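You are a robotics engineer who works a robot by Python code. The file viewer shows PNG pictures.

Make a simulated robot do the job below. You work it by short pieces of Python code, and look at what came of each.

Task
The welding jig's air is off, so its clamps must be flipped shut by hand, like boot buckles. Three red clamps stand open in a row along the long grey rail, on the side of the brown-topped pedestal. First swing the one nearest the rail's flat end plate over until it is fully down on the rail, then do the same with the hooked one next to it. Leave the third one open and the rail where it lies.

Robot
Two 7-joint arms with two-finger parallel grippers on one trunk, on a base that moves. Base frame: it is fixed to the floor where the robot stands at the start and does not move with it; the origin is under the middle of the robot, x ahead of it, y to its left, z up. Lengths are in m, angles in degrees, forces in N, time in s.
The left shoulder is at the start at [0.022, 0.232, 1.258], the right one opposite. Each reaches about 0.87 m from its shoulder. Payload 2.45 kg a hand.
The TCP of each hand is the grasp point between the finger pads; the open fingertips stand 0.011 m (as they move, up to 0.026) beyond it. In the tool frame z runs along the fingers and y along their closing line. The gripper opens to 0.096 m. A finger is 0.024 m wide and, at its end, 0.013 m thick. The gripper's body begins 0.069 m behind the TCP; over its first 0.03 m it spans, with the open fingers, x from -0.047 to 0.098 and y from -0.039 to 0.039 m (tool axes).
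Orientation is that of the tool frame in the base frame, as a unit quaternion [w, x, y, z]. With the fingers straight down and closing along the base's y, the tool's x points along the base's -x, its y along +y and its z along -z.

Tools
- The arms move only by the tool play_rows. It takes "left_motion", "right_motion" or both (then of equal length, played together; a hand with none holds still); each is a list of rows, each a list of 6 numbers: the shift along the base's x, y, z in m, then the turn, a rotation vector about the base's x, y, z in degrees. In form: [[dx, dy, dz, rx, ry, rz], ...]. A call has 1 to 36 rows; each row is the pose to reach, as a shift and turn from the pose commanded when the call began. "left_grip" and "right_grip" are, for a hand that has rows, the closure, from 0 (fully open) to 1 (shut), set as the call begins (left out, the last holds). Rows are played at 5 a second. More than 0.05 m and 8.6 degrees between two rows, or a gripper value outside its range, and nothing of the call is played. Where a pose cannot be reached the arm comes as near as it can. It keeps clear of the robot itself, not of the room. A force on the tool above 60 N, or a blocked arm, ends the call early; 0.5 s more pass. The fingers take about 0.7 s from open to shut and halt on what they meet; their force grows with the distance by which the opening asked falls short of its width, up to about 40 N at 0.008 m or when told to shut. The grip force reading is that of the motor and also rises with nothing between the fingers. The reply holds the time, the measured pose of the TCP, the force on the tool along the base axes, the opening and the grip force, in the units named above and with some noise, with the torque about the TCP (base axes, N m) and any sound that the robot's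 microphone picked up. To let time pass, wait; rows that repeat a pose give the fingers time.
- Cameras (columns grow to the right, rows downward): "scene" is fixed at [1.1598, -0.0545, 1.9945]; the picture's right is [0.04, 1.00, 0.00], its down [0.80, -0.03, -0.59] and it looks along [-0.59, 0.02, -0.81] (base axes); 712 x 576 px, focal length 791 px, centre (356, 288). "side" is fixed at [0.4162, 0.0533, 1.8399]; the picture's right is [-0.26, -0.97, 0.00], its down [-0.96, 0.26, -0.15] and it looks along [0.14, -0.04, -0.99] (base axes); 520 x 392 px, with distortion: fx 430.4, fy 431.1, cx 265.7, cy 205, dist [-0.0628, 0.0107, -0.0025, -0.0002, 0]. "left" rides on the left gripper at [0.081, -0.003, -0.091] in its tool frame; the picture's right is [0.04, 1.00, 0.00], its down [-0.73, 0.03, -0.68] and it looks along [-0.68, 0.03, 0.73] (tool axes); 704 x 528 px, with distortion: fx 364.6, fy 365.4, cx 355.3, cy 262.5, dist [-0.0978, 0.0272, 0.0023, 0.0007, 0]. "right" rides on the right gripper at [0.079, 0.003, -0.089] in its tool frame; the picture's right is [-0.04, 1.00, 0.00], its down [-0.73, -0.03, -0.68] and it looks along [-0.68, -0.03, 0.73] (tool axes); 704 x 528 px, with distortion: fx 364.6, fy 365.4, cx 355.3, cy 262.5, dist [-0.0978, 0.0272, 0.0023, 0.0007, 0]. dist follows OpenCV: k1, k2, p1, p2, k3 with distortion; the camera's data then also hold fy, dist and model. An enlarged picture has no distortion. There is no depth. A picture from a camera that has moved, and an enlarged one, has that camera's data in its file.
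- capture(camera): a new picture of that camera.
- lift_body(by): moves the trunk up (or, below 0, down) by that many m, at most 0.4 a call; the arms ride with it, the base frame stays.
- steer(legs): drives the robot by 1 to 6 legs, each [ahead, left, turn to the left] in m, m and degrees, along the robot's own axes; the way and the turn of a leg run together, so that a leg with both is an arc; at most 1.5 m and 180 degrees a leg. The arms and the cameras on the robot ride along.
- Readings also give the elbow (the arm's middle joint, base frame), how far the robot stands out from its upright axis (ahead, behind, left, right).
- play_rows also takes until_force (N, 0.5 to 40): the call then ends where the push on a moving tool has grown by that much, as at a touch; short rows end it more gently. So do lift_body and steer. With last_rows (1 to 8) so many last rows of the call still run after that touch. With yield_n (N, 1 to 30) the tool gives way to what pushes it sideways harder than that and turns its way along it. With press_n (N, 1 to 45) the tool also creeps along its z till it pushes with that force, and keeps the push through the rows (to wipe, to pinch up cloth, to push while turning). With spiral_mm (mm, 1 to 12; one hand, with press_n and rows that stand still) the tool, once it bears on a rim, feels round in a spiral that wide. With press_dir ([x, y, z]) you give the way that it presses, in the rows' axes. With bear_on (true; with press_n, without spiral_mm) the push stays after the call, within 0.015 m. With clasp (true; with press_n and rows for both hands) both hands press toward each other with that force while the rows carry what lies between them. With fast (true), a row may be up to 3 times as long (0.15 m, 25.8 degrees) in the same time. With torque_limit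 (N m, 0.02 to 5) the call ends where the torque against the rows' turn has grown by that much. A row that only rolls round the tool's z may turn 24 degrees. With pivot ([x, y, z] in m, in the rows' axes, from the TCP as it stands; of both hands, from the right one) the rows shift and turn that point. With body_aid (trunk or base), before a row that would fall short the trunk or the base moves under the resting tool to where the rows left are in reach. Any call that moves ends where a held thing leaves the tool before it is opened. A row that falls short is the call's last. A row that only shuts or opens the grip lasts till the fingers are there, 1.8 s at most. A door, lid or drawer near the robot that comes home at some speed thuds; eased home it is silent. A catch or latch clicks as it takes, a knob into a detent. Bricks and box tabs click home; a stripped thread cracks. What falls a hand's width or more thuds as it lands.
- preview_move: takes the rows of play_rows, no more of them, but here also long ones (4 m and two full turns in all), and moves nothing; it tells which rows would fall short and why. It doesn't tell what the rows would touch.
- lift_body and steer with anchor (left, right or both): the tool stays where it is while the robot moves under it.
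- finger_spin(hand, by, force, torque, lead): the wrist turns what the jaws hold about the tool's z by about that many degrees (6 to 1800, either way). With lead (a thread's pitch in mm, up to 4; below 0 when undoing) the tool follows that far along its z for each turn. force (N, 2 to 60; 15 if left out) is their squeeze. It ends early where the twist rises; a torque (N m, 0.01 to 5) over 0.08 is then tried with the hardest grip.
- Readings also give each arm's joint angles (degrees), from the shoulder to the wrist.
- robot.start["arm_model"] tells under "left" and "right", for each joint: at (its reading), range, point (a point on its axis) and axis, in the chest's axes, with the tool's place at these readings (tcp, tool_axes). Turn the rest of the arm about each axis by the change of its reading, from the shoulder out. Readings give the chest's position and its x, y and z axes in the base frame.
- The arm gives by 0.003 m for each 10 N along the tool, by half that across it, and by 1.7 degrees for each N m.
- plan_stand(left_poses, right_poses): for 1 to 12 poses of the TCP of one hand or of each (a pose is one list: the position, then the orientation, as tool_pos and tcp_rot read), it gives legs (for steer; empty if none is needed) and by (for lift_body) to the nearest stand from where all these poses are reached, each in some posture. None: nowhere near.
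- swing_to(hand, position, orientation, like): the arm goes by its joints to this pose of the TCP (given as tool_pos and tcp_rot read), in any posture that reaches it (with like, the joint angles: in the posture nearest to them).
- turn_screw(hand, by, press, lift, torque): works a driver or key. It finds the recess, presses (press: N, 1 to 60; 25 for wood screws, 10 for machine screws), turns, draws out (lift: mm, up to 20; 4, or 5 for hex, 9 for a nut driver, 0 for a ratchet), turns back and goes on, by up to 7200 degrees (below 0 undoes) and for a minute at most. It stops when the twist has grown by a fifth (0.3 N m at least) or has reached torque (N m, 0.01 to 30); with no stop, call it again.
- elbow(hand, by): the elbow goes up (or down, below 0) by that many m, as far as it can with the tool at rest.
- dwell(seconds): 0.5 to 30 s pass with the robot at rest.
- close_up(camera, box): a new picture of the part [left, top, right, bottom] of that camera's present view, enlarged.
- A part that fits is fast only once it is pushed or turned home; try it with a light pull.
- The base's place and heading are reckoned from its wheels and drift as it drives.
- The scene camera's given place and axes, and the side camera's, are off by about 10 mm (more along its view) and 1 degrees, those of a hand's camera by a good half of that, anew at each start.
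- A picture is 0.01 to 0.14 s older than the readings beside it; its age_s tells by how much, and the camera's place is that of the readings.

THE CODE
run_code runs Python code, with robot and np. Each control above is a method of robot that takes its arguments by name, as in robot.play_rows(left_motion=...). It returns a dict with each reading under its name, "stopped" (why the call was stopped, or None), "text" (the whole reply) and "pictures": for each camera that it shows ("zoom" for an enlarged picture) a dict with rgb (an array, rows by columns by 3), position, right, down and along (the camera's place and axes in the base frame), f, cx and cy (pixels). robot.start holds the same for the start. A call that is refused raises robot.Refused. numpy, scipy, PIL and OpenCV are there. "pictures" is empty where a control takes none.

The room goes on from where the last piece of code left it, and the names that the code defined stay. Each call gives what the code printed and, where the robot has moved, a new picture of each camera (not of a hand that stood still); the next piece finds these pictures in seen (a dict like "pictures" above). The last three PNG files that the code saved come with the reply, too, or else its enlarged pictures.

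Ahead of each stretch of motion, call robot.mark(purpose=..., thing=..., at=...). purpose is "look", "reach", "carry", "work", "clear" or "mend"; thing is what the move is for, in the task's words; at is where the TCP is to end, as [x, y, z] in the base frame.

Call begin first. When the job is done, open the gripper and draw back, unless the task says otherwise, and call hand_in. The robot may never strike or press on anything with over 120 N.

Request:
begin()

```text
The code runs in /workdir/runs/start0.
clock: 0.0
left_tool_pos: [0.4169, 0.1766, 1.2906]
left_tcp_rot: [0.0, -0.001, 1.0, 0.0]
left_contact_force: [-0.2, 0.0, -0.2]
left_wrist_torque: [0.03, -0.01, -0.02]
left_finger_gap: 0.0959
left_grip_force: 0.1
left_joint angles: [121.2, 41.8, -88.1, 102.5, 117.7, -105.9, 65.1]
left_elbow: [0.2616, 0.4387, 1.3962]
right_tool_pos: [0.566, -0.2273, 1.2011]
right_tcp_rot: [-0.001, 0.0, 1.0, 0.0]
right_contact_force: [-0.7, 0.8, 0.4]
right_wrist_torque: [0.02, 0.01, 0.01]
right_finger_gap: 0.0962
right_grip_force: 0.1
right_joint angles: [110.7, 35.5, -97.1, 75.7, -75.5, 98.3, -139.7]
right_elbow: [0.3015, -0.409, 1.3542]
trunk travel left (down, up): [-0.425, 0.142]
robot x, y, heading: [0.0007, 0.0014, 0.1]
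stands out: [0.619, 0.307, 0.506, 0.48]
chest position: [0.0076, -0.0009, 1.2571]
chest axes: [[0.9999, 0.0, -0.0159], [0.0, 1.0, 0.0], [0.0159, 0.0, 0.9999]]
at 0 s; pictures: scene, right, left, side
```

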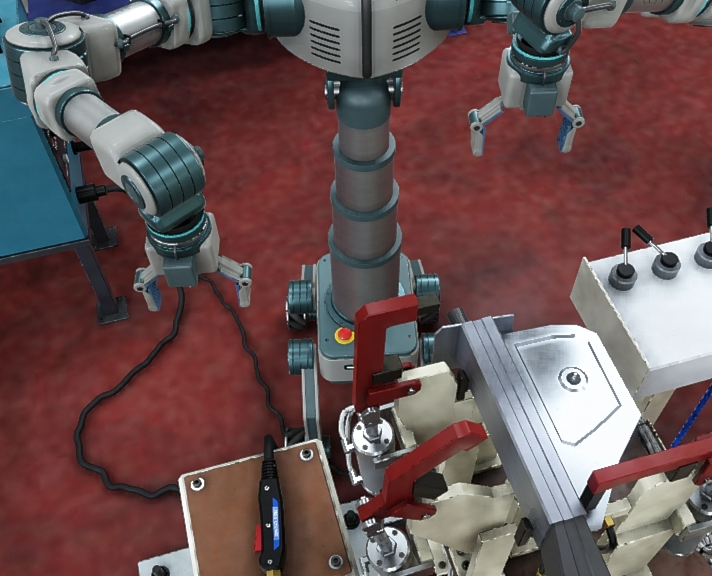

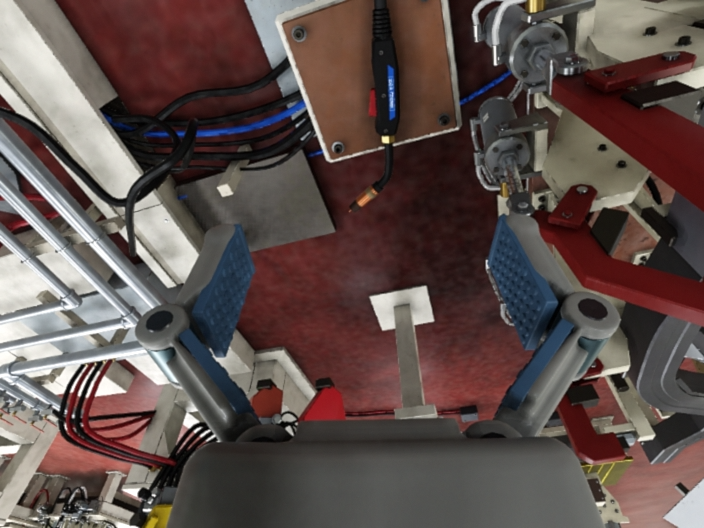

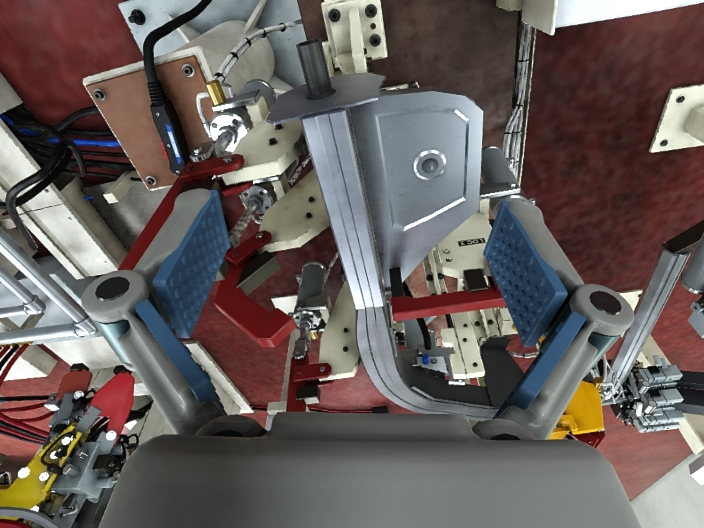

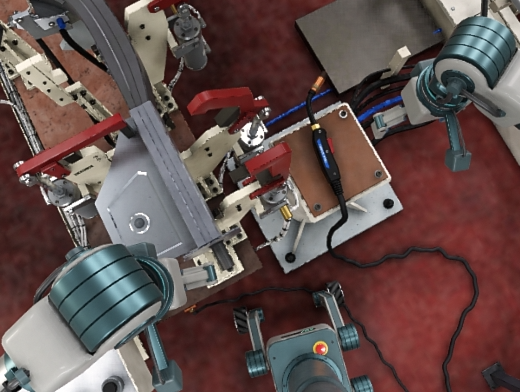

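```python
from PIL import Image
import cv2, json
S=robot.start
print(S.keys())
for k,p in S['pictures'].items():
    print(k,{a:(np.round(b,4).tolist() if not isinstance(b,str) else b) for a,b in p.items() if a!='rgb'})
print(S['arm_model'])
def save(p,name): Image.fromarray(np.asarray(p['rgb']).astype(np.uint8)).save(name)
Z={}
def zoom(cam,box,name):
    r=robot.close_up(camera=cam,box=box); p=r['pictures']['zoom']; Z[name]=p; save(p,name+'.png')
    print(name,p['rgb'].shape,{a:(np.round(b,4).tolist() if not isinstance(b,str) else b) for a,b in p.items() if a!='rgb'})
    return p
zoom('scene',[320,280,540,460],'s1')
zoom('scene',[320,400,540,576],'s2')
zoom('side',[170,70,330,230],'d1')
```

```text
dict_keys(['stopped', 'text', 'clock', 'left_tool_pos', 'left_tcp_rot', 'left_contact_force', 'left_wrist_torque', 'left_finger_gap', 'left_grip_force', 'left_joint angles', 'left_elbow', 'right_tool_pos', 'right_tcp_rot', 'right_contact_force', 'right_wrist_torque', 'right_finger_gap', 'right_grip_force', 'right_joint angles', 'right_elbow', 'trunk travel left (down, up)', 'robot x, y, heading', 'stands out', 'chest position', 'chest axes', 'pictures', 'arm_model'])
scene {'position': [1.1598, -0.0545, 1.9945], 'right': [0.0399, 0.9992, 0.0], 'down': [0.8048, -0.0321, -0.5927], 'along': [-0.5922, 0.0236, -0.8055], 'f': 791.3, 'cx': 356.0, 'cy': 288.0, 'age_s': 0.09}
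right {'position': [0.4878, -0.2255, 1.2897], 'right': [0.0414, 0.9992, 0.0002], 'down': [0.7339, -0.0306, 0.6785], 'along': [0.678, -0.028, -0.7346], 'f': 364.6, 'cx': 355.3, 'cy': 262.5, 'fy': 365.4, 'dist': [-0.0978, 0.0272, 0.0023, 0.0007, 0.0], 'model': 'radial', 'age_s': 0.046}
left {'position': [0.3358, 0.1736, 1.3813], 'right': [-0.0401, 0.9992, 0.0012], 'down': [0.7347, 0.0286, 0.6778], 'along': [0.6772, 0.028, -0.7352], 'f': 364.6, 'cx': 355.3, 'cy': 262.5, 'fy': 365.4, 'dist': [-0.0978, 0.0272, 0.0023, 0.0007, 0.0], 'model': 'radial', 'age_s': 0.044}
side {'position': [0.4162, 0.0533, 1.8399], 'right': [-0.2584, -0.966, 0.0], 'down': [-0.9552, 0.2555, -0.1497], 'along': [0.1446, -0.0387, -0.9887], 'f': 430.4, 'cx': 265.7, 'cy': 205.0, 'fy': 431.1, 'dist': [-0.0628, 0.0107, -0.0025, -0.0002, 0.0], 'model': 'radial', 'age_s': 0.067}
{'left': {'at': [121.16, 41.77, -88.08, 102.51, 117.67, -105.91, 65.14], 'range': [[-66.0, 170.0], [-23.0, 147.0], [-147.0, 147.0], [2.0, 144.0], [-164.0, 164.0], [-115.0, 115.0], [-172.0, 172.0]], 'point': [[0.0148, 0.1614, 0.0012], [0.0148, 0.2324, 0.0012], [0.0803, 0.301, 0.0412], [0.25, 0.4384, 0.146], [0.3131, 0.3648, 0.1886], [0.3992, 0.177, 0.2495], [0.4003, 0.177, 0.1945]], 'axis': [[0.0, -1.0, 0.0], [-0.5209, 0.0, 0.8536], [-0.6366, -0.6662, -0.3885], [0.5397, -0.025, -0.8415], [-0.3999, 0.872, -0.2824], [-0.9067, -0.4214, -0.0172], [-0.0193, 0.0006, 0.9998]], 'slides': [False, False, False, False, False, False, False], 'tcp': [0.4032, 0.1769, 0.0429], 'tool_axes': [[-0.9998, -0.0011, -0.0193], [-0.001, 1.0, -0.0006], [0.0193, -0.0006, -0.9998]]}, 'right': {'at': [110.68, 35.5, -97.1, 75.72, -75.45, 98.3, -139.69], 'range': [[-66.0, 170.0], [-23.0, 147.0], [-147.0, 147.0], [2.0, 144.0], [-164.0, 164.0], [-115.0, 115.0], [-172.0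, 172.0]], 'point': [[0.0148, -0.1614, 0.0012], [0.0148, -0.2324, 0.0012], [0.0931, -0.2922, 0.0312], [0.2935, -0.4071, 0.1037], [0.3878, -0.3654, 0.1278], [0.5497, -0.2276, 0.162], [0.5508, -0.2275, 0.107]], 'axis': [[0.0, -1.0, 0.0], [0.357, 0.0, -0.9341], [0.7605, -0.5807, 0.2907], [-0.2872, 0.1007, 0.9526], [0.7519, 0.6398, 0.1591], [-0.6465, 0.7628, -0.0118], [0.019, 0.0006, -0.9998]], 'slides': [False, False, False, False, False, False, False], 'tcp': [0.5537, -0.2274, -0.0445], 'tool_axes': [[-0.9998, 0.0004, -0.019], [0.0004, 1.0, 0.0006], [0.019, 0.0006, -0.9998]]}}
s1 (576, 712, 3) {'position': [1.1598, -0.0545, 1.9945], 'right': [0.0399, 0.9992, 0.0], 'down': [0.8048, -0.0321, -0.5927], 'along': [-0.5922, 0.0236, -0.8055], 'f': 2532.1, 'cx': 119.2, 'cy': 25.6, 'age_s': 0.09}
s2 (576, 712, 3) {'position': [1.1598, -0.0545, 1.9945], 'right': [0.0399, 0.9992, 0.0], 'down': [0.8048, -0.0321, -0.5927], 'along': [-0.5922, 0.0236, -0.8055], 'f': 2560.8, 'cx': 116.5, 'cy': -356.1, 'age_s': 0.09}
d1 (392, 520, 3) {'position': [0.4162, 0.0533, 1.8399], 'right': [-0.2584, -0.966, 0.0], 'down': [-0.9552, 0.2555, -0.1497], 'along': [0.1446, -0.0387, -0.9887], 'f': 1049.0, 'cx': 298.6, 'cy': 330.4, 'age_s': 0.067}
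at 0 s; pictures: s1.png, s2.png, d1.png
```

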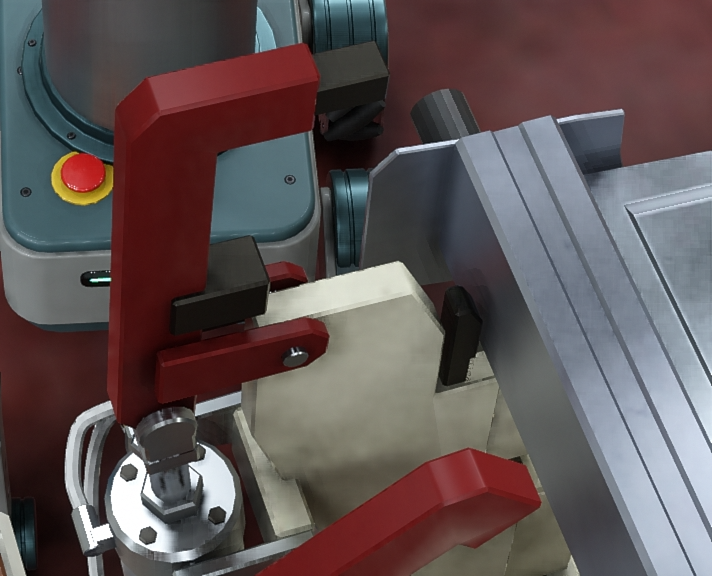

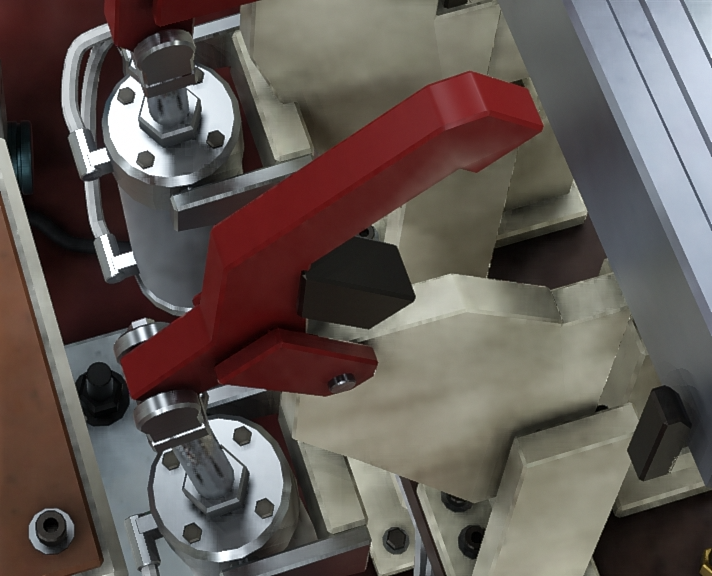

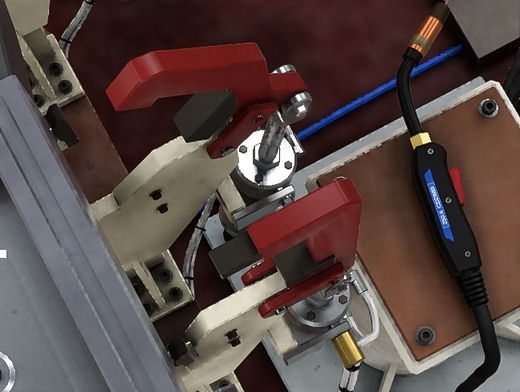

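```python
zoom('left',[130,90,350,255],'l1')
zoom('left',[170,170,390,380],'l2')
zoom('right',[480,20,704,340],'r1')
```

```text
l1 (525, 704, 3) {'position': [0.3358, 0.1736, 1.3813], 'right': [-0.0401, 0.9992, 0.0012], 'down': [0.7347, 0.0286, 0.6778], 'along': [0.6772, 0.028, -0.7352], 'f': 1088.8, 'cx': 716.9, 'cy': 547.1, 'age_s': 0.044}
l2 (525, 704, 3) {'position': [0.3358, 0.1736, 1.3813], 'right': [-0.0401, 0.9992, 0.0012], 'down': [0.7347, 0.0286, 0.6778], 'along': [0.6772, 0.028, -0.7352], 'f': 883.1, 'cx': 541.7, 'cy': 231.7, 'age_s': 0.044}
r1 (525, 704, 3) {'position': [0.4878, -0.2255, 1.2897], 'right': [0.0414, 0.9992, 0.0002], 'down': [0.7339, -0.0306, 0.6785], 'along': [0.678, -0.028, -0.7346], 'f': 547.4, 'cx': 113.5, 'cy': 401.0, 'age_s': 0.046}
at 0 s; pictures: l1.png, l2.png, r1.png
```

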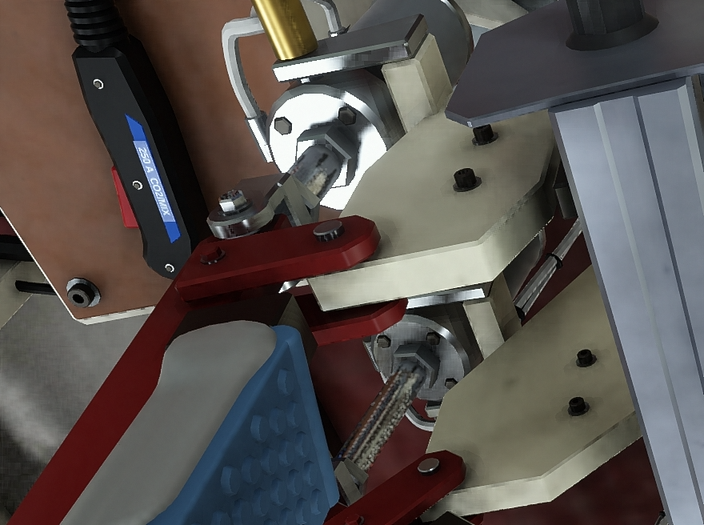

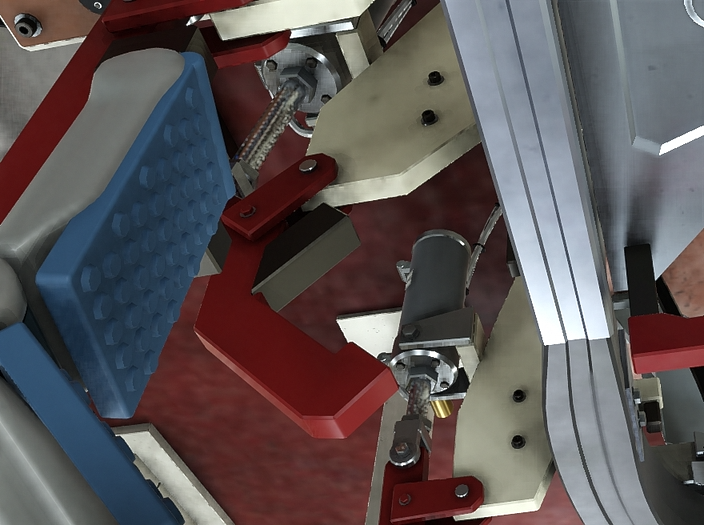

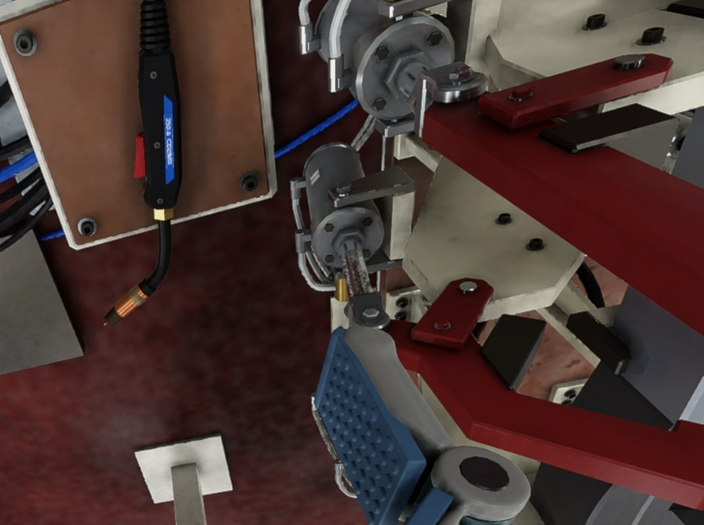

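```python
zoom('side',[225,125,305,215],'d2')
zoom('side',[175,75,285,160],'d3')
zoom('right',[520,30,704,230],'r2')
```

```text
d2 (392, 520, 3) {'position': [0.4162, 0.0533, 1.8399], 'right': [-0.2584, -0.966, 0.0], 'down': [-0.9552, 0.2555, -0.1497], 'along': [0.1446, -0.0387, -0.9887], 'f': 1872.7, 'cx': 263.0, 'cy': 347.9, 'age_s': 0.067}
d3 (392, 520, 3) {'position': [0.4162, 0.0533, 1.8399], 'right': [-0.2584, -0.966, 0.0], 'down': [-0.9552, 0.2555, -0.1497], 'along': [0.1446, -0.0387, -0.9887], 'f': 1967.9, 'cx': 424.2, 'cy': 596.9, 'age_s': 0.067}
r2 (525, 704, 3) {'position': [0.4878, -0.2255, 1.2897], 'right': [0.0414, 0.9992, 0.0002], 'down': [0.7339, -0.0306, 0.6785], 'along': [0.678, -0.028, -0.7346], 'f': 859.0, 'cx': -222.7, 'cy': 603.0, 'age_s': 0.046}
at 0 s; pictures: d2.png, d3.png, r2.png
```

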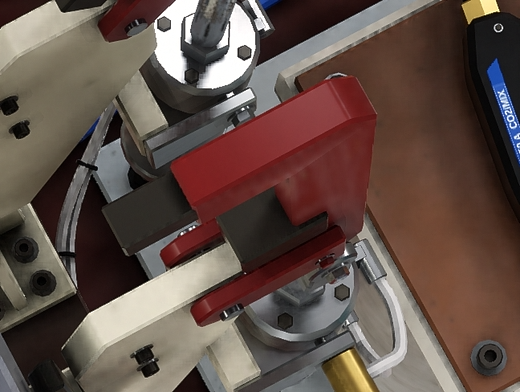

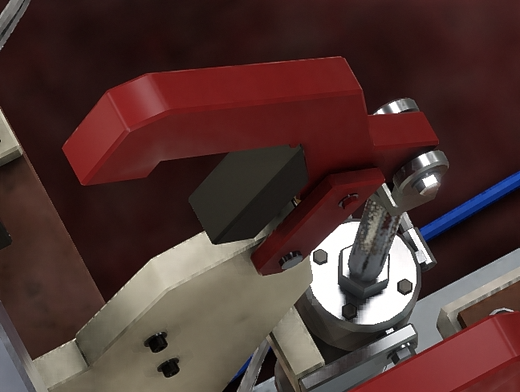

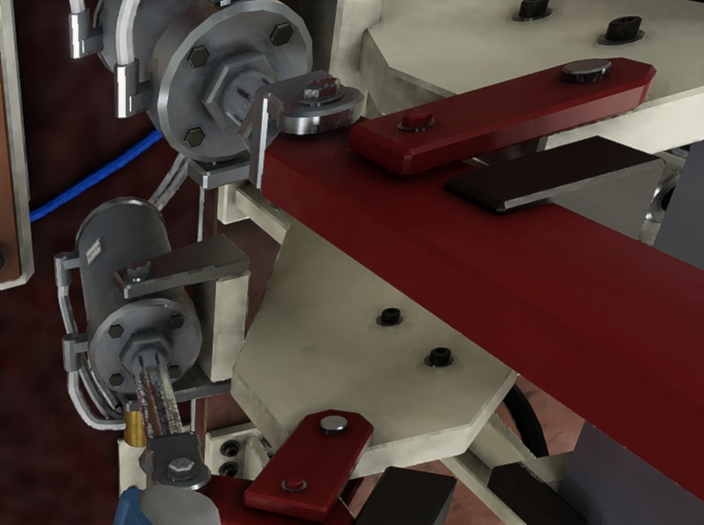

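```python
from scipy.optimize import least_squares
from scipy.spatial.transform import Rotation as R
P0=S['pictures']
for k in P0: Z[k]=P0[k]
def ray(p,uv):
    fy=p.get('fy',p['f'])
    if p.get('dist') is not None:
        K=np.array([[p['f'],0,p['cx']],[0,fy,p['cy']],[0,0,1.]])
        x,y=cv2.undistortPoints(np.array([[uv]],float),K,np.array(p['dist'],float))[0,0]
    else: x,y=(uv[0]-p['cx'])/p['f'],(uv[1]-p['cy'])/fy
    d=x*np.array(p['right'])+y*np.array(p['down'])+np.array(p['along'])
    return np.array(p['position'],float),d/np.linalg.norm(d)
def proj(p,X):
    X=np.atleast_2d(X)-np.array(p['position'])
    c=np.stack([X@np.array(p['right']),X@np.array(p['down']),X@np.array(p['along'])],1)
    fy=p.get('fy',p['f'])
    K=np.array([[p['f'],0,p['cx']],[0,fy,p['cy']],[0,0,1.]])
    D=np.array(p['dist'],float) if p.get('dist') is not None else np.zeros(5)
    return cv2.projectPoints(c,np.zeros(3),np.zeros(3),K,D)[0][:,0]
def tri(obs):
    A=np.zeros((3,3));b=np.zeros(3);rs=[]
    for n,uv in obs:
        o,d=ray(Z[n],uv);M=np.eye(3)-np.outer(d,d);A+=M;b+=M@o;rs.append((o,M))
    X=np.linalg.solve(A,b)
    return X,[round(1000*np.linalg.norm(M@(X-o)),1) for o,M in rs]
pts={
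'pin1n':[('l1',(328,230)),('r2',(587,70)),('d2',(231,313))],
'pin2n':[('l1',(428,465)),('r2',(333,423)),('d3',(290,261))],
'A1':[('l1',(465,175)),('r2',(624,22)),('d2',(143,357))],
'A2':[('l1',(576,404)),('r2',(440,354)),('d3',(156,343))],
'B2':[('l1',(586,356)),('r2',(390,315)),('d3',(169,369))],
'riv1':[('l1',(211,254)),('r2',(417,119)),('d2',(327,261))],
'riv2':[('l2',(246,211)),('r2',(293,483)),('d3',(349,202))],
'pedFL':[('l1',(78,293)),('r1',(250,182)),('s2',(50,526))],
'pedNR':[('left',(99,96)),('r1',(24,42)),('scene',(197,484)),('side',(378,175))],
'pedNL':[('left',(189,70)),('scene',(306,454)),('d2',(490,355))],
'pedFR':[('r1',(87,227)),('d1',(489,107))],
'c1_topback_near':[('s1',(148,78)),('d2',(357,77))],
}
for k,o in pts.items():
    X,e=tri(o);print(k,X.round(4),e)
zoom('scene',[340,285,450,375],'s3')
zoom('scene',[335,355,445,445],'s4')
zoom('scene',[350,410,500,530],'s5')
```

```text
pin1n [0.5567 0.0279 0.971 ] [np.float64(10.5), np.float64(4.2), np.float64(6.7)]
pin2n [0.7201 0.0357 0.9172] [np.float64(9.9), np.float64(3.6), np.float64(7.6)]
A1 [0.5546 0.0746 0.9186] [np.float64(10.3), np.float64(3.6), np.float64(7.4)]
A2 [0.7126 0.1118 0.8662] [np.float64(9.8), np.float64(3.6), np.float64(7.8)]
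B2 [0.7132 0.1125 0.8153] [np.float64(9.9), np.float64(4.0), np.float64(7.3)]
riv1 [ 0.5682 -0.0216  0.9735] [np.float64(10.6), np.float64(4.2), np.float64(6.9)]
riv2 [0.7279 0.0025 0.9557] [np.float64(9.4), np.float64(3.3), np.float64(7.4)]
pedFL [ 0.7145 -0.1233  0.7764] [np.float64(82.0), np.float64(29.9), np.float64(80.4)]
pedNR [ 0.587  -0.3228  0.6475] [np.float64(15.6), np.float64(5.8), np.float64(8.0), np.float64(4.2)]
pedNL [ 0.5389 -0.1307  0.6433] [np.float64(12.7), np.float64(9.1), np.float64(10.3)]
pedFR [ 0.7797 -0.2714  0.6721] [np.float64(4.6), np.float64(4.6)]
c1_topback_near [ 0.5967 -0.0252  1.1952] [np.float64(4.3), np.float64(4.3)]
s3 (576, 712, 3) {'position': [1.1598, -0.0545, 1.9945], 'right': [0.0399, 0.9992, 0.0], 'down': [0.8048, -0.0321, -0.5927], 'along': [-0.5922, 0.0236, -0.8055], 'f': 5064.2, 'cx': 106.4, 'cy': 19.2, 'age_s': 0.09}
s4 (576, 712, 3) {'position': [1.1598, -0.0545, 1.9945], 'right': [0.0399, 0.9992, 0.0], 'down': [0.8048, -0.0321, -0.5927], 'along': [-0.5922, 0.0236, -0.8055], 'f': 5064.2, 'cx': 138.4, 'cy': -428.8, 'age_s': 0.09}
s5 (576, 712, 3) {'position': [1.1598, -0.0545, 1.9945], 'right': [0.0399, 0.9992, 0.0], 'down': [0.8048, -0.0321, -0.5927], 'along': [-0.5922, 0.0236, -0.8055], 'f': 3755.9, 'cx': 28.5, 'cy': -575.9, 'age_s': 0.09}
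at 0 s; pictures: s3.png, s4.png, s5.png
```

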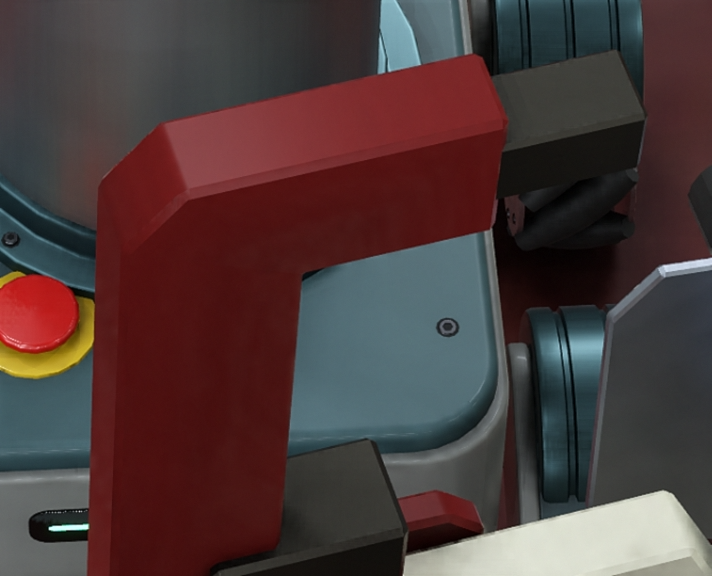

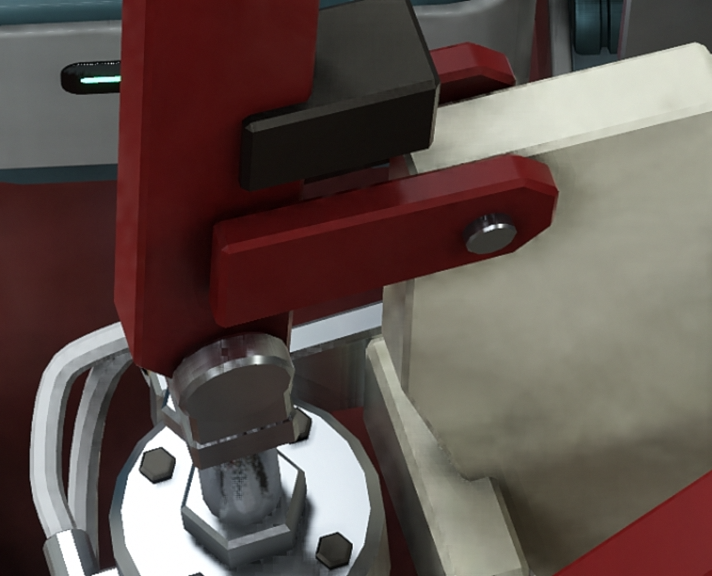

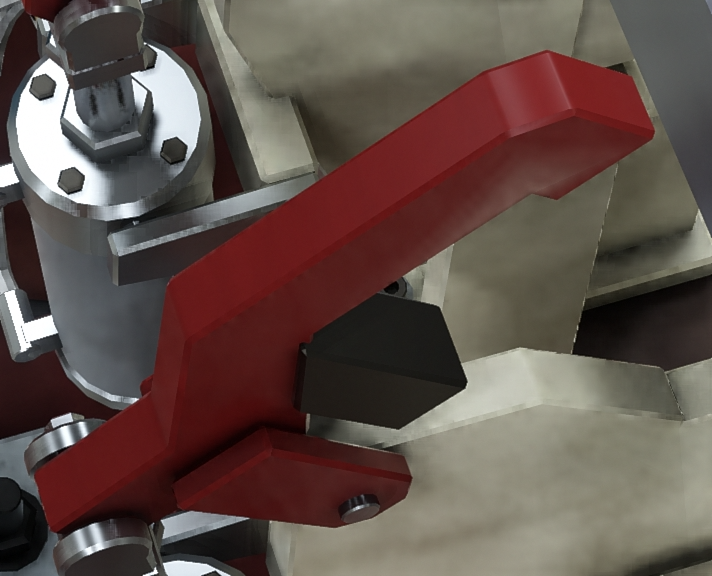

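```python
zoom('scene',[455,80,600,180],'s6')
zoom('scene',[120,235,265,335],'s7')
zoom('side',[360,85,480,180],'d4')
```

```text
s6 (576, 712, 3) {'position': [1.1598, -0.0545, 1.9945], 'right': [0.0399, 0.9992, 0.0], 'down': [0.8048, -0.0321, -0.5927], 'along': [-0.5922, 0.0236, -0.8055], 'f': 3885.4, 'cx': -486.1, 'cy': 1063.8, 'age_s': 0.09}
s7 (576, 712, 3) {'position': [1.1598, -0.0545, 1.9945], 'right': [0.0399, 0.9992, 0.0], 'down': [0.8048, -0.0321, -0.5927], 'along': [-0.5922, 0.0236, -0.8055], 'f': 3885.4, 'cx': 1158.8, 'cy': 302.7, 'age_s': 0.09}
d4 (392, 520, 3) {'position': [0.4162, 0.0533, 1.8399], 'right': [-0.2584, -0.966, 0.0], 'down': [-0.9552, 0.2555, -0.1497], 'along': [0.1446, -0.0387, -0.9887], 'f': 1741.4, 'cx': -373.5, 'cy': 492.5, 'age_s': 0.067}
at 0 s; pictures: s6.png, s7.png, d4.png
```

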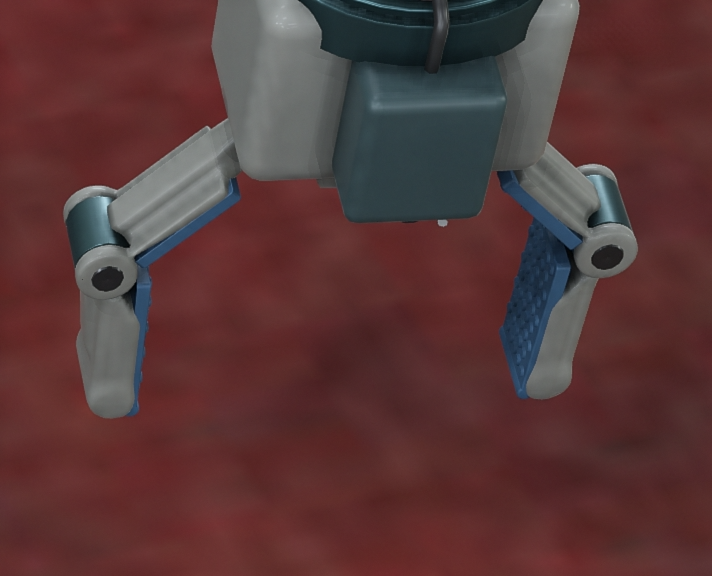

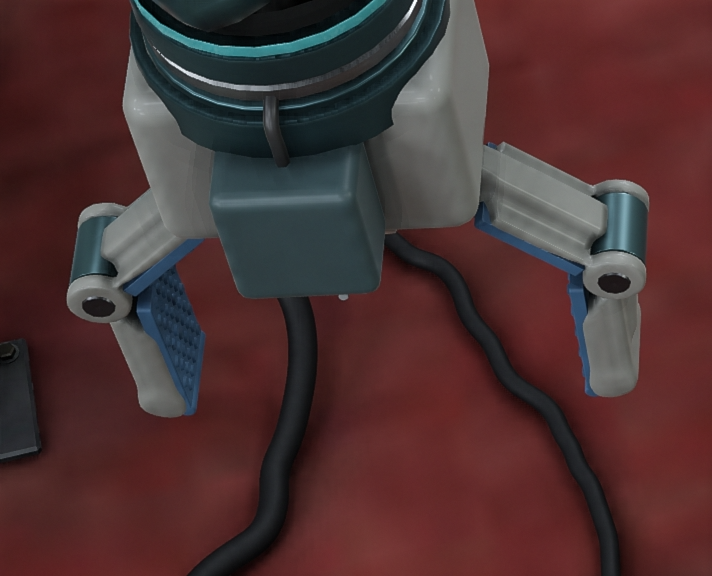

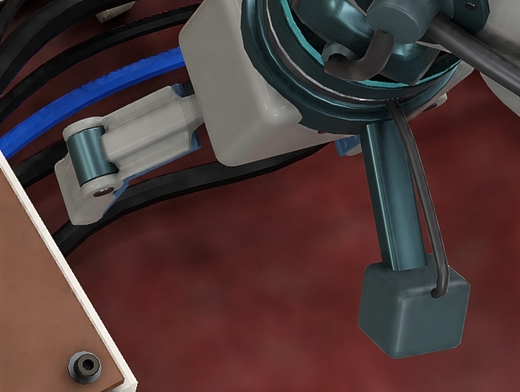

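```python
zoom('scene',[425,295,625,455],'s8')
zoom('side',[110,170,250,290],'d5')
zoom('left',[260,30,500,210],'l3')
```

```text
s8 (576, 712, 3) {'position': [1.1598, -0.0545, 1.9945], 'right': [0.0399, 0.9992, 0.0], 'down': [0.8048, -0.0321, -0.5927], 'along': [-0.5922, 0.0236, -0.8055], 'f': 2816.9, 'cx': -245.6, 'cy': -21.7, 'age_s': 0.09}
d5 (392, 520, 3) {'position': [0.4162, 0.0533, 1.8399], 'right': [-0.2584, -0.966, 0.0], 'down': [-0.9552, 0.2555, -0.1497], 'along': [0.1446, -0.0387, -0.9887], 'f': 1392.1, 'cx': 539.9, 'cy': 113.4, 'age_s': 0.067}
l3 (525, 704, 3) {'position': [0.3358, 0.1736, 1.3813], 'right': [-0.0401, 0.9992, 0.0012], 'down': [0.7347, 0.0286, 0.6778], 'along': [0.6772, 0.028, -0.7352], 'f': 991.0, 'cx': 280.6, 'cy': 667.6, 'age_s': 0.044}
at 0 s; pictures: s8.png, d5.png, l3.png
```

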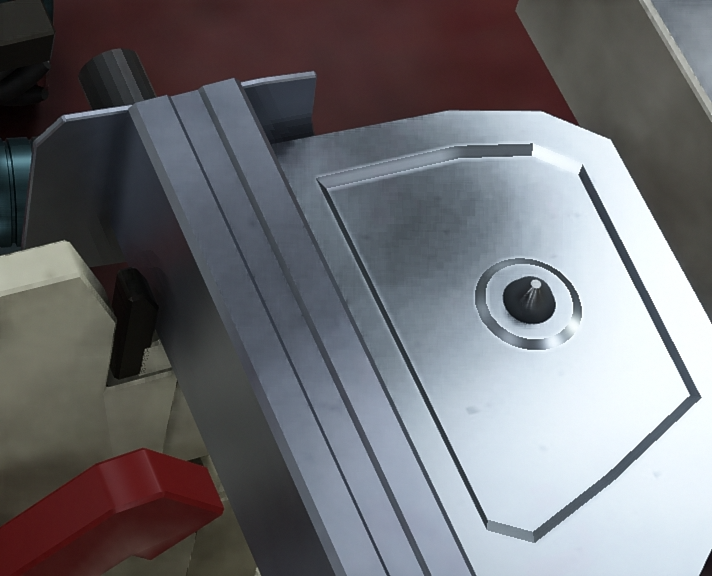

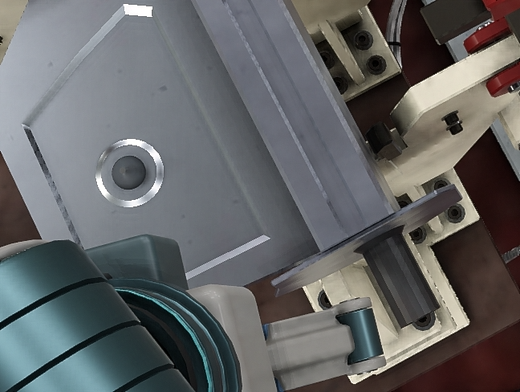

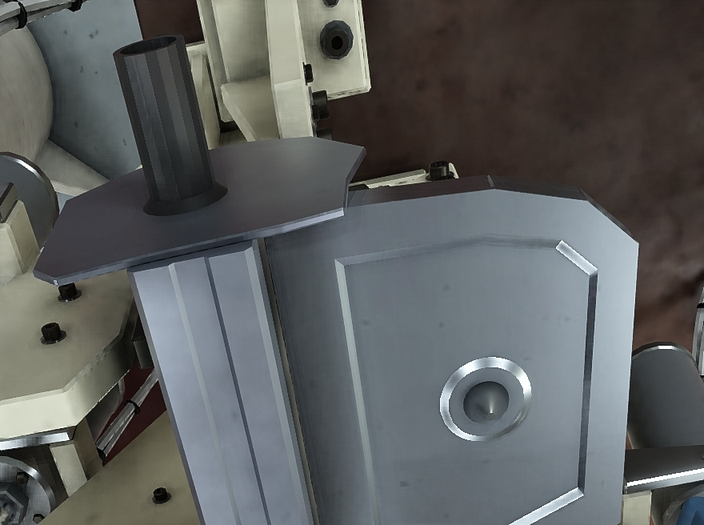

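```python
camof=lambda n:{'s':'scene','d':'side','l':'left','r':'right'}[n[0]] if n not in('scene','side','left','right') else n
pts={
'pin1n':[('l1',(328,230)),('r2',(587,70)),('d2',(231,313))],
'pin2n':[('l1',(428,465)),('r2',(333,423)),('d3',(290,261))],
'A1':[('l1',(465,175)),('r2',(624,22)),('d2',(143,357))],
'A2':[('l1',(576,404)),('r2',(440,354)),('d3',(156,343))],
'B2':[('l1',(586,356)),('r2',(390,315)),('d3',(169,369))],
'riv1':[('l1',(211,254)),('r2',(417,119)),('d2',(327,261))],
'riv2':[('l2',(246,211)),('r2',(293,483)),('d3',(349,202))],
'pedFL':[('r1',(250,182)),('s2',(50,526)),('left',(151,181))],
'pedNR':[('left',(99,96)),('r1',(23,42)),('scene',(197,484)),('d4',(87,365))],
'pedNL':[('left',(189,70)),('scene',(306,454)),('d2',(490,355))],
'pedFR':[('r1',(87,227)),('d1',(489,107)),('l1',(78,293))],
'c1_back_n':[('s3',(163,122)),('d2',(347,119))],
'c1_back_f':[('s3',(188,195)),('d2',(327,79))],
'c1_tip_n':[('s3',(478,54)),('d2',(190,206))],
'c1_tip_f':[('s3',(505,122)),('d2',(172,163))],
'c1_ch_n':[('s3',(100,183)),('d2',(377,115))],
'c1_ch_f':[('s3',(125,258)),('d2',(357,77))],
'c1_pad_n':[('s3',(618,51)),('d2',(120,245))],
'c1_pad_f':[('s3',(645,117)),('d2',(102,207))],
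'c2_knee_n':[('s5',(548,51)),('d3',(128,128)),('l2',(333,417))],
'c2_knee_f':[('s5',(575,112)),('d3',(108,93)),('l2',(343,438))],
'c2_tip_n':[('s5',(628,73)),('d3',(82,184)),('l2',(392,367))],
'c2_tip_f':[('s5',(654,133)),('d3',(62,148))],
'c2_k0_n':[('s5',(485,70)),('d3',(165,113)),('l2',(300,417))],
'c2_k0_f':[('s5',(508,138)),('d3',(145,72)),('l2',(315,438))],
'c2_back_n':[('s5',(168,283)),('d3',(362,93)),('l2',(197,329))],
'c2_back_f':[('s5',(188,340)),('d3',(345,58))],
'c2_blk_n':[('s5',(440,306)),('d3',(213,243)),('l2',(349,217))],
'c2_blk_f':[('s5',(467,382)),('d3',(188,200)),('l2',(360,243))],
'cy1_a':[('s2',(126,95)),('l1',(283,125)),('r2',(197,55)),('d2',(343,292))],
'cy1_b':[('s2',(197,75)),('l1',(346,115)),('r2',(281,34)),('d2',(285,320))],
'cy1_c':[('s2',(145,159)),('r2',(194,137))],
'cy2_a':[('s2',(171,459)),('d3',(405,286)),('r2',(116,331)),('l1',(384,341))],
'cy2_b':[('s2',(242,436)),('d3',(349,311)),('r2',(177,322)),('l1',(432,339))],
'cy2_c':[('s2',(264,508)),('d3',(321,257)),('r2',(176,371)),('l1',(450,384))],
'cone':[('s8',(535,285)),('l3',(490,416)),('d5',(126,173))],
'gus1':[('s8',(317,179)),('l3',(335,259)),('d5',(271,238))],
'gus2':[('s8',(701,398)),('l3',(585,494)),('d5',(22,124))],
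'endpl':[('s8',(315,73)),('l3',(344,212)),('d5',(273,281))],
'rail_e1':[('s8',(133,104)),('l3',(133,270))],
'rail_e2':[('s8',(236,79)),('l3',(253,243)),('d5',(322,251))],
}
# check odd correspondences first
for k in ['pedFL','pedFR']:
    for o in [pts[k][:2],pts[k]]: print(k,tri(o))
```

```text
pedFL (array([ 0.73904923, -0.07444152,  0.64770789]), [np.float64(2.2), np.float64(2.2)])
pedFL (array([ 0.71526826, -0.12253273,  0.77450179]), [np.float64(29.8), np.float64(79.0), np.float64(80.5)])
pedFR (array([ 0.7797443 , -0.27138644,  0.67213051]), [np.float64(4.6), np.float64(4.6)])
pedFR (array([ 0.77426488, -0.27479132,  0.66706412]), [np.float64(6.6), np.float64(10.5), np.float64(14.9)])
at 0 s; pictures: none, as the robot has not moved
```

```python
pts['pedFL']=pts['pedFL'][:2]
def q2R(q): return R.from_quat([q[1],q[2],q[3],q[0]])
TL=(np.array(S['left_tool_pos']),q2R(S['left_tcp_rot'])); TR=(np.array(S['right_tool_pos']),q2R(S['right_tcp_rot']))
cams=['scene','side','left','right']
def adj(p,c):
    q=dict(p); Rr=R.from_rotvec(c[3:6])
    q['position']=np.array(p['position'])+c[:3]
    for a in('right','down','along'): q[a]=Rr.apply(p[a])
    return q
fing=[('left',(112,289),TL,(1,-1)),('left',(604,301),TL,(1,1)),('right',(160,321),TR,(1,-1)),('right',(591,309),TR,(1,1)),
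('s6',(107,279),TL,(-1,-1)),('s6',(606,257),TL,(-1,1)),('s7',(98,306),TR,(-1,-1)),('s7',(614,283),TR,(-1,1)),('d4',(103,191),TR,(1,1))]
tips=[('s6',(135,415),TL,-1),('s6',(521,398),TL,1),('s7',(192,415),TR,-1),('s7',(589,395),TR,1)]
names=list(pts)
X0=np.array([tri(pts[k])[0] for k in names])
def res(x,det=False):
    C={c:x[6*i:6*i+6] for i,c in enumerate(cams)}; fp=x[24:27]; X=x[27:].reshape(-1,3); r=[];lab=[]
    A={n:adj(Z[n],C[camof(n)]) for n in Z}
    for k,Xk in zip(names,X):
        for n,uv in pts[k]:
            sc=Z[n]['f']/Z[camof(n)]['f']
            r+=list((proj(A[n],Xk)[0]-uv)/(0.5*sc+0.5));lab+=[(k,n)]*2
    for n,uv,T,s in fing:
        sc=Z[n]['f']/Z[camof(n)]['f']
        W=T[0]+T[1].apply([s[0]*fp[0],s[1]*fp[1],fp[2]])
        r+=list((proj(A[n],W)[0]-uv)/(sc*1.0+ (2 if n in('left','right') else 0)));lab+=[('fing',n)]*2
    for n,uv,T,s in tips:
        W=T[0]+T[1].apply([-0.010,s*0.049,0.011])
        r+=list((proj(A[n],W)[0]-uv)/10);lab+=[('tip',n)]*2
    for c in cams:
        k=1 if c in('scene','side') else .55
        r+=list(C[c][:3]/(0.007*k))+list(C[c][3:]/np.radians(0.7*k));lab+=[('prior',c)]*6
    r+=list((fp-[0.014,0.06,-0.03])/[0.003,0.01,0.02]);lab+=[('fp','')]*3
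    return (np.array(r),lab) if det else np.array(r)
x0=np.r_[np.zeros(24),0.014,0.06,-0.03,X0.ravel()]
sol=least_squares(res,x0,loss='soft_l1',x_scale=0.01)
x=sol.x; CC={c:x[6*i:6*i+6] for i,c in enumerate(cams)}
for c in cams: print(c,(CC[c][:3]*1000).round(1),np.degrees(CC[c][3:]).round(2))
print(x[24:27]); r,lab=res(x,True); print('rms',np.sqrt((r**2).mean()))
print([(l,round(v,1)) for l,v in zip(lab,r) if abs(v)>2])
PT=dict(zip(names,x[27:].reshape(-1,3)))
for k in names: print(k,PT[k].round(4))
```

```text
scene [-22.2   2.  -20.2] [-0.8   0.21 -0.39]
side [-9.8 -4.   1. ] [ 0.16  0.25 -0.08]
left [ 4.  -2.2  3.7] [ 0.07 -0.1   0.38]
right [-12.7  -2.4  10.8] [-0.17  0.05 -0.37]
[ 0.01272612  0.06090068 -0.03636859]
rms 0.5530756278502705
[(('prior', 'scene'), np.float64(-3.2)), (('prior', 'scene'), np.float64(-2.9)), (('prior', 'right'), np.float64(-3.3)), (('prior', 'right'), np.float64(2.8))]
pin1n [0.5484 0.0275 0.9814]
pin2n [0.7107 0.0352 0.9266]
A1 [0.5458 0.0733 0.9301]
A2 [0.7025 0.1102 0.8772]
B2 [0.7036 0.111  0.826 ]
riv1 [ 0.56   -0.0212  0.9828]
riv2 [0.7188 0.0025 0.9644]
pedFL [ 0.7233 -0.0852  0.6682]
pedNR [ 0.5768 -0.3236  0.6637]
pedNL [ 0.531  -0.1314  0.6629]
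pedFR [ 0.7672 -0.2759  0.6712]
c1_back_n [ 0.5736 -0.0264  1.1785]
c1_back_f [ 0.5903 -0.0229  1.1777]
c1_tip_n [0.558  0.0363 1.1744]
c1_tip_f [0.5751 0.0395 1.1754]
c1_ch_n [ 0.5762 -0.0391  1.1627]
c1_ch_f [ 0.5929 -0.0354  1.161 ]
c1_pad_n [0.5526 0.0648 1.1658]
c1_pad_f [0.5683 0.0682 1.1652]
c2_knee_n [0.711  0.0854 1.1248]
c2_knee_f [0.7277 0.0894 1.1251]
c2_tip_n [0.7046 0.11   1.0973]
c2_tip_f [0.7218 0.1137 1.0981]
c2_k0_n [0.7142 0.0692 1.1229]
c2_k0_f [0.7328 0.0732 1.1223]
c2_back_n [ 0.7344 -0.0097  1.049 ]
c2_back_f [ 0.7503 -0.0064  1.0491]
c2_blk_n [0.7125 0.0692 0.9739]
c2_blk_f [0.7352 0.0743 0.9736]
cy1_a [ 0.568  -0.0376  0.8325]
cy1_b [ 0.5606 -0.0031  0.8358]
cy1_c [ 0.6027 -0.03    0.8336]
cy2_a [ 0.7297 -0.0246  0.7776]
cy2_b [0.7224 0.0092 0.7842]
cy2_c [0.7564 0.0168 0.7843]
cone [0.5639 0.2813 0.9631]
gus1 [0.4999 0.2036 0.9502]
gus2 [0.6128 0.3417 0.9505]
endpl [0.4692 0.2028 0.9854]
rail_e1 [0.4897 0.122  0.9991]
rail_e2 [0.4783 0.1677 0.9969]
at 0 s; pictures: none, as the robot has not moved
```

```python
ZA={n:adj(Z[n],CC[camof(n)]) for n in Z}
psi=np.radians(13.6); A_=np.array([np.cos(psi),np.sin(psi),0]); U_=np.array([-np.sin(psi),np.cos(psi),0]); Z_=np.array([0,0,1.])
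J=np.stack([A_,U_,Z_])
for k in names: print(k,(J@PT[k]).round(4))
def onplane(p,uv,a):
    o,d=ray(p,uv); t=(a-o@A_)/(d@A_); return J@(o+t*d)
print('pin1 far',onplane(ZA['s4'],(490,234),0.5805).round(4),'pin2 far',onplane(ZA['s5'],(359,510),0.741).round(4))
print('c1 far face')
for n,uv in [('s3',(125,262)),('s3',(190,205)),('s3',(500,132)),('s3',(492,229)),('s3',(303,273)),('s3',(283,535)),('s3',(108,570)),('s4',(137,340)),('s3',(638,166)),('s3',(643,122))]:
    print(uv,onplane(ZA[n],uv,0.5705).round(4))
print('c2 far face')
for n,uv in [('s5',(192,346)),('s5',(510,145)),('s5',(575,120)),('s5',(650,135)),('s5',(557,199)),('s5',(530,194)),('s5',(305,345))]:
    print(uv,onplane(ZA[n],uv,0.7305).round(4))
```

```text
pin1n [ 0.5395 -0.1022  0.9814]
pin2n [ 0.699  -0.1329  0.9266]
A1 [ 0.5477 -0.0571  0.9301]
A2 [ 0.7087 -0.0581  0.8772]
B2 [ 0.71   -0.0576  0.826 ]
riv1 [ 0.5393 -0.1523  0.9828]
riv2 [ 0.6993 -0.1666  0.9644]
pedFL [ 0.683  -0.2529  0.6682]
pedNR [ 0.4845 -0.4501  0.6637]
pedNL [ 0.4852 -0.2526  0.6629]
pedFR [ 0.6808 -0.4485  0.6712]
c1_back_n [ 0.5513 -0.1606  1.1785]
c1_back_f [ 0.5684 -0.161   1.1777]
c1_tip_n [ 0.5509 -0.0959  1.1744]
c1_tip_f [ 0.5683 -0.0969  1.1754]
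c1_ch_n [ 0.5509 -0.1735  1.1627]
c1_ch_f [ 0.5679 -0.1738  1.161 ]
c1_pad_n [ 0.5523 -0.0669  1.1658]
c1_pad_f [ 0.5684 -0.0673  1.1652]
c2_knee_n [ 0.7111 -0.0842  1.1248]
c2_knee_f [ 0.7283 -0.0843  1.1251]
c2_tip_n [ 0.7107 -0.0587  1.0973]
c2_tip_f [ 0.7283 -0.0593  1.0981]
c2_k0_n [ 0.7105 -0.1007  1.1229]
c2_k0_f [ 0.7294 -0.1012  1.1223]
c2_back_n [ 0.7115 -0.1821  1.049 ]
c2_back_f [ 0.7278 -0.1826  1.0491]
c2_blk_n [ 0.7088 -0.1003  0.9739]
c2_blk_f [ 0.732  -0.1006  0.9736]
cy1_a [ 0.5432 -0.1701  0.8325]
cy1_b [ 0.5442 -0.1349  0.8358]
cy1_c [ 0.5788 -0.1709  0.8336]
cy2_a [ 0.7035 -0.1955  0.7776]
cy2_b [ 0.7043 -0.1609  0.7842]
cy2_c [ 0.7391 -0.1615  0.7843]
cone [0.6143 0.1408 0.9631]
gus1 [0.5338 0.0804 0.9502]
gus2 [0.676  0.188  0.9505]
endpl [0.5037 0.0868 0.9854]
rail_e1 [0.5046 0.0034 0.9991]
rail_e2 [0.5043 0.0505 0.9969]
pin1 far [ 0.5805 -0.1019  0.9781] pin2 far [ 0.741  -0.1325  0.9229]
c1 far face
(125, 262) [ 0.5705 -0.1742  1.1633]
(190, 205) [ 0.5705 -0.1611  1.1771]
(500, 132) [ 0.5705 -0.0986  1.1756]
(492, 229) [ 0.5705 -0.0986  1.1423]
(303, 273) [ 0.5705 -0.1379  1.1437]
(283, 535) [ 0.5705 -0.1406  1.0446]
(108, 570) [ 0.5705 -0.1792  1.049 ]
(137, 340) [ 0.5705 -0.1813  0.9532]
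(638, 166) [ 0.5705 -0.0687  1.1517]
(643, 122) [ 0.5705 -0.0688  1.1667]
c2 far face
(192, 346) [ 0.7305 -0.1822  1.0509]
(510, 145) [ 0.7305 -0.1012  1.1206]
(575, 120) [ 0.7305 -0.0845  1.1246]
(650, 135) [ 0.7305 -0.0619  1.1028]
(557, 199) [ 0.7305 -0.0845  1.0791]
(530, 194) [ 0.7305 -0.0927  1.0871]
(305, 345) [ 0.7305 -0.1504  1.0299]
at 0 s; pictures: none, as the robot has not moved
```

```python
from scipy.spatial.transform import Slerp
Rdown=R.from_matrix(np.stack([-A_,U_,-Z_],1))
def ori(lean,phi=0): return R.from_rotvec(np.radians(phi)*A_)*R.from_rotvec(-np.radians(lean)*U_)*Rdown
print(ori(12).apply([0,0,1]),ori(0,10).apply([0,0,1]))
C1=dict(a=0.563,piv=np.array([-0.102,0.980]),h=0.0787,s=0.158)
C2=dict(a=0.725,piv=np.array([-0.1327,0.925]),h=0.1264,s=0.128)
def push_pose(C,al,Ro,gap=0.0,s=None):
    al=np.radians(al); es=np.cos(al)*U_+np.sin(al)*Z_; eh=-np.sin(al)*U_+np.cos(al)*Z_
    d=Ro.inv().apply(-eh); sup=0.008*abs(d[0])+0.009*abs(d[1])+0.004
    T=C['a']*A_+C['piv'][0]*U_+C['piv'][1]*Z_+(s or C['s'])*es+(C['h']+sup+gap)*eh
    return T-0.022*Ro.apply([0,0,1]),Ro
cmd=[TL[0].copy(),TL[1]]
def rows(poses,c=None):
    c=c or cmd
    return [list(map(float,np.r_[p-c[0],np.degrees((r*c[1].inv()).as_rotvec())])) for p,r in poses]
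def bez(Ps,R0,R1,n,ease=True):
    out=[];sl=Slerp([0,1],R.concatenate([R0,R1]))
    def B(t):
        Q=[np.array(p,float) for p in Ps]
        while len(Q)>1: Q=[(1-t)*a+t*b for a,b in zip(Q,Q[1:])]
        return Q[0]
    ts=np.linspace(0,1,200); L=np.r_[0,np.cumsum(np.linalg.norm(np.diff([B(t) for t in ts],axis=0),axis=1))]; L/=L[-1]
    for i in range(1,n+1):
        w=i/n; w=(0.25*w+0.75*(3*w*w-2*w**3)) if ease else w
        out.append((B(np.interp(w,L,ts)),sl(min(1,w))))
    return out
O1=ori(14)
pre1=push_pose(C1,88.2,O1,gap=0.014); print('pre1',pre1[0],J@pre1[0])
app=bez([cmd[0],[0.47,0.04,1.29],pre1[0]+[0,-0.012,0.11],pre1[0]],cmd[1],O1,14)
for p,r in app: print((J@(p+0.026*r.apply([0,0,1]))).round(3))
arc1=[push_pose(C1,al,O1) for al in np.linspace(88,-1,8)]
print(robot.preview_move(left_motion=rows(app+arc1))['text'])
O2=ori(27,-8)
arc2=[push_pose(C2,42,O2,gap=0.05)]+[push_pose(C2,al,ori(27-(42-al)/46*7,-8+(42-al)/46*8)) for al in np.linspace(42,-4,5)]
print([p.round(3) for p,r in arc2])
print(robot.preview_move(left_motion=rows([app[-1]]+arc1+[(arc1[-1][0]+[0,0,0.12],O1)]+arc2))['text'])
```

```text
[ 0.20208206  0.04888879 -0.9781476 ] [-0.040832    0.16877926 -0.98480775]
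pre1 [ 0.589714   -0.06592309  1.16259043] [ 0.55767772 -0.20274127  1.16259043]
[0.448 0.063 1.265]
[0.452 0.046 1.264]
[0.457 0.023 1.264]
[ 0.465 -0.005  1.262]
[ 0.475 -0.035  1.26 ]
[ 0.487 -0.067  1.255]
[ 0.5   -0.099  1.249]
[ 0.515 -0.13   1.24 ]
[ 0.53  -0.158  1.226]
[ 0.544 -0.181  1.208]
[ 0.555 -0.196  1.187]
[ 0.561 -0.202  1.165]
[ 0.563 -0.203  1.148]
[ 0.564 -0.203  1.137]
every row is in reach
[array([0.733, 0.011, 1.171]), array([0.725, 0.043, 1.134]), array([0.717, 0.08 , 1.129]), array([0.709, 0.115, 1.116]), array([0.702, 0.147, 1.096]), array([0.696, 0.173, 1.07 ])]
every row is in reach
at 0 s; pictures: scene, side
```

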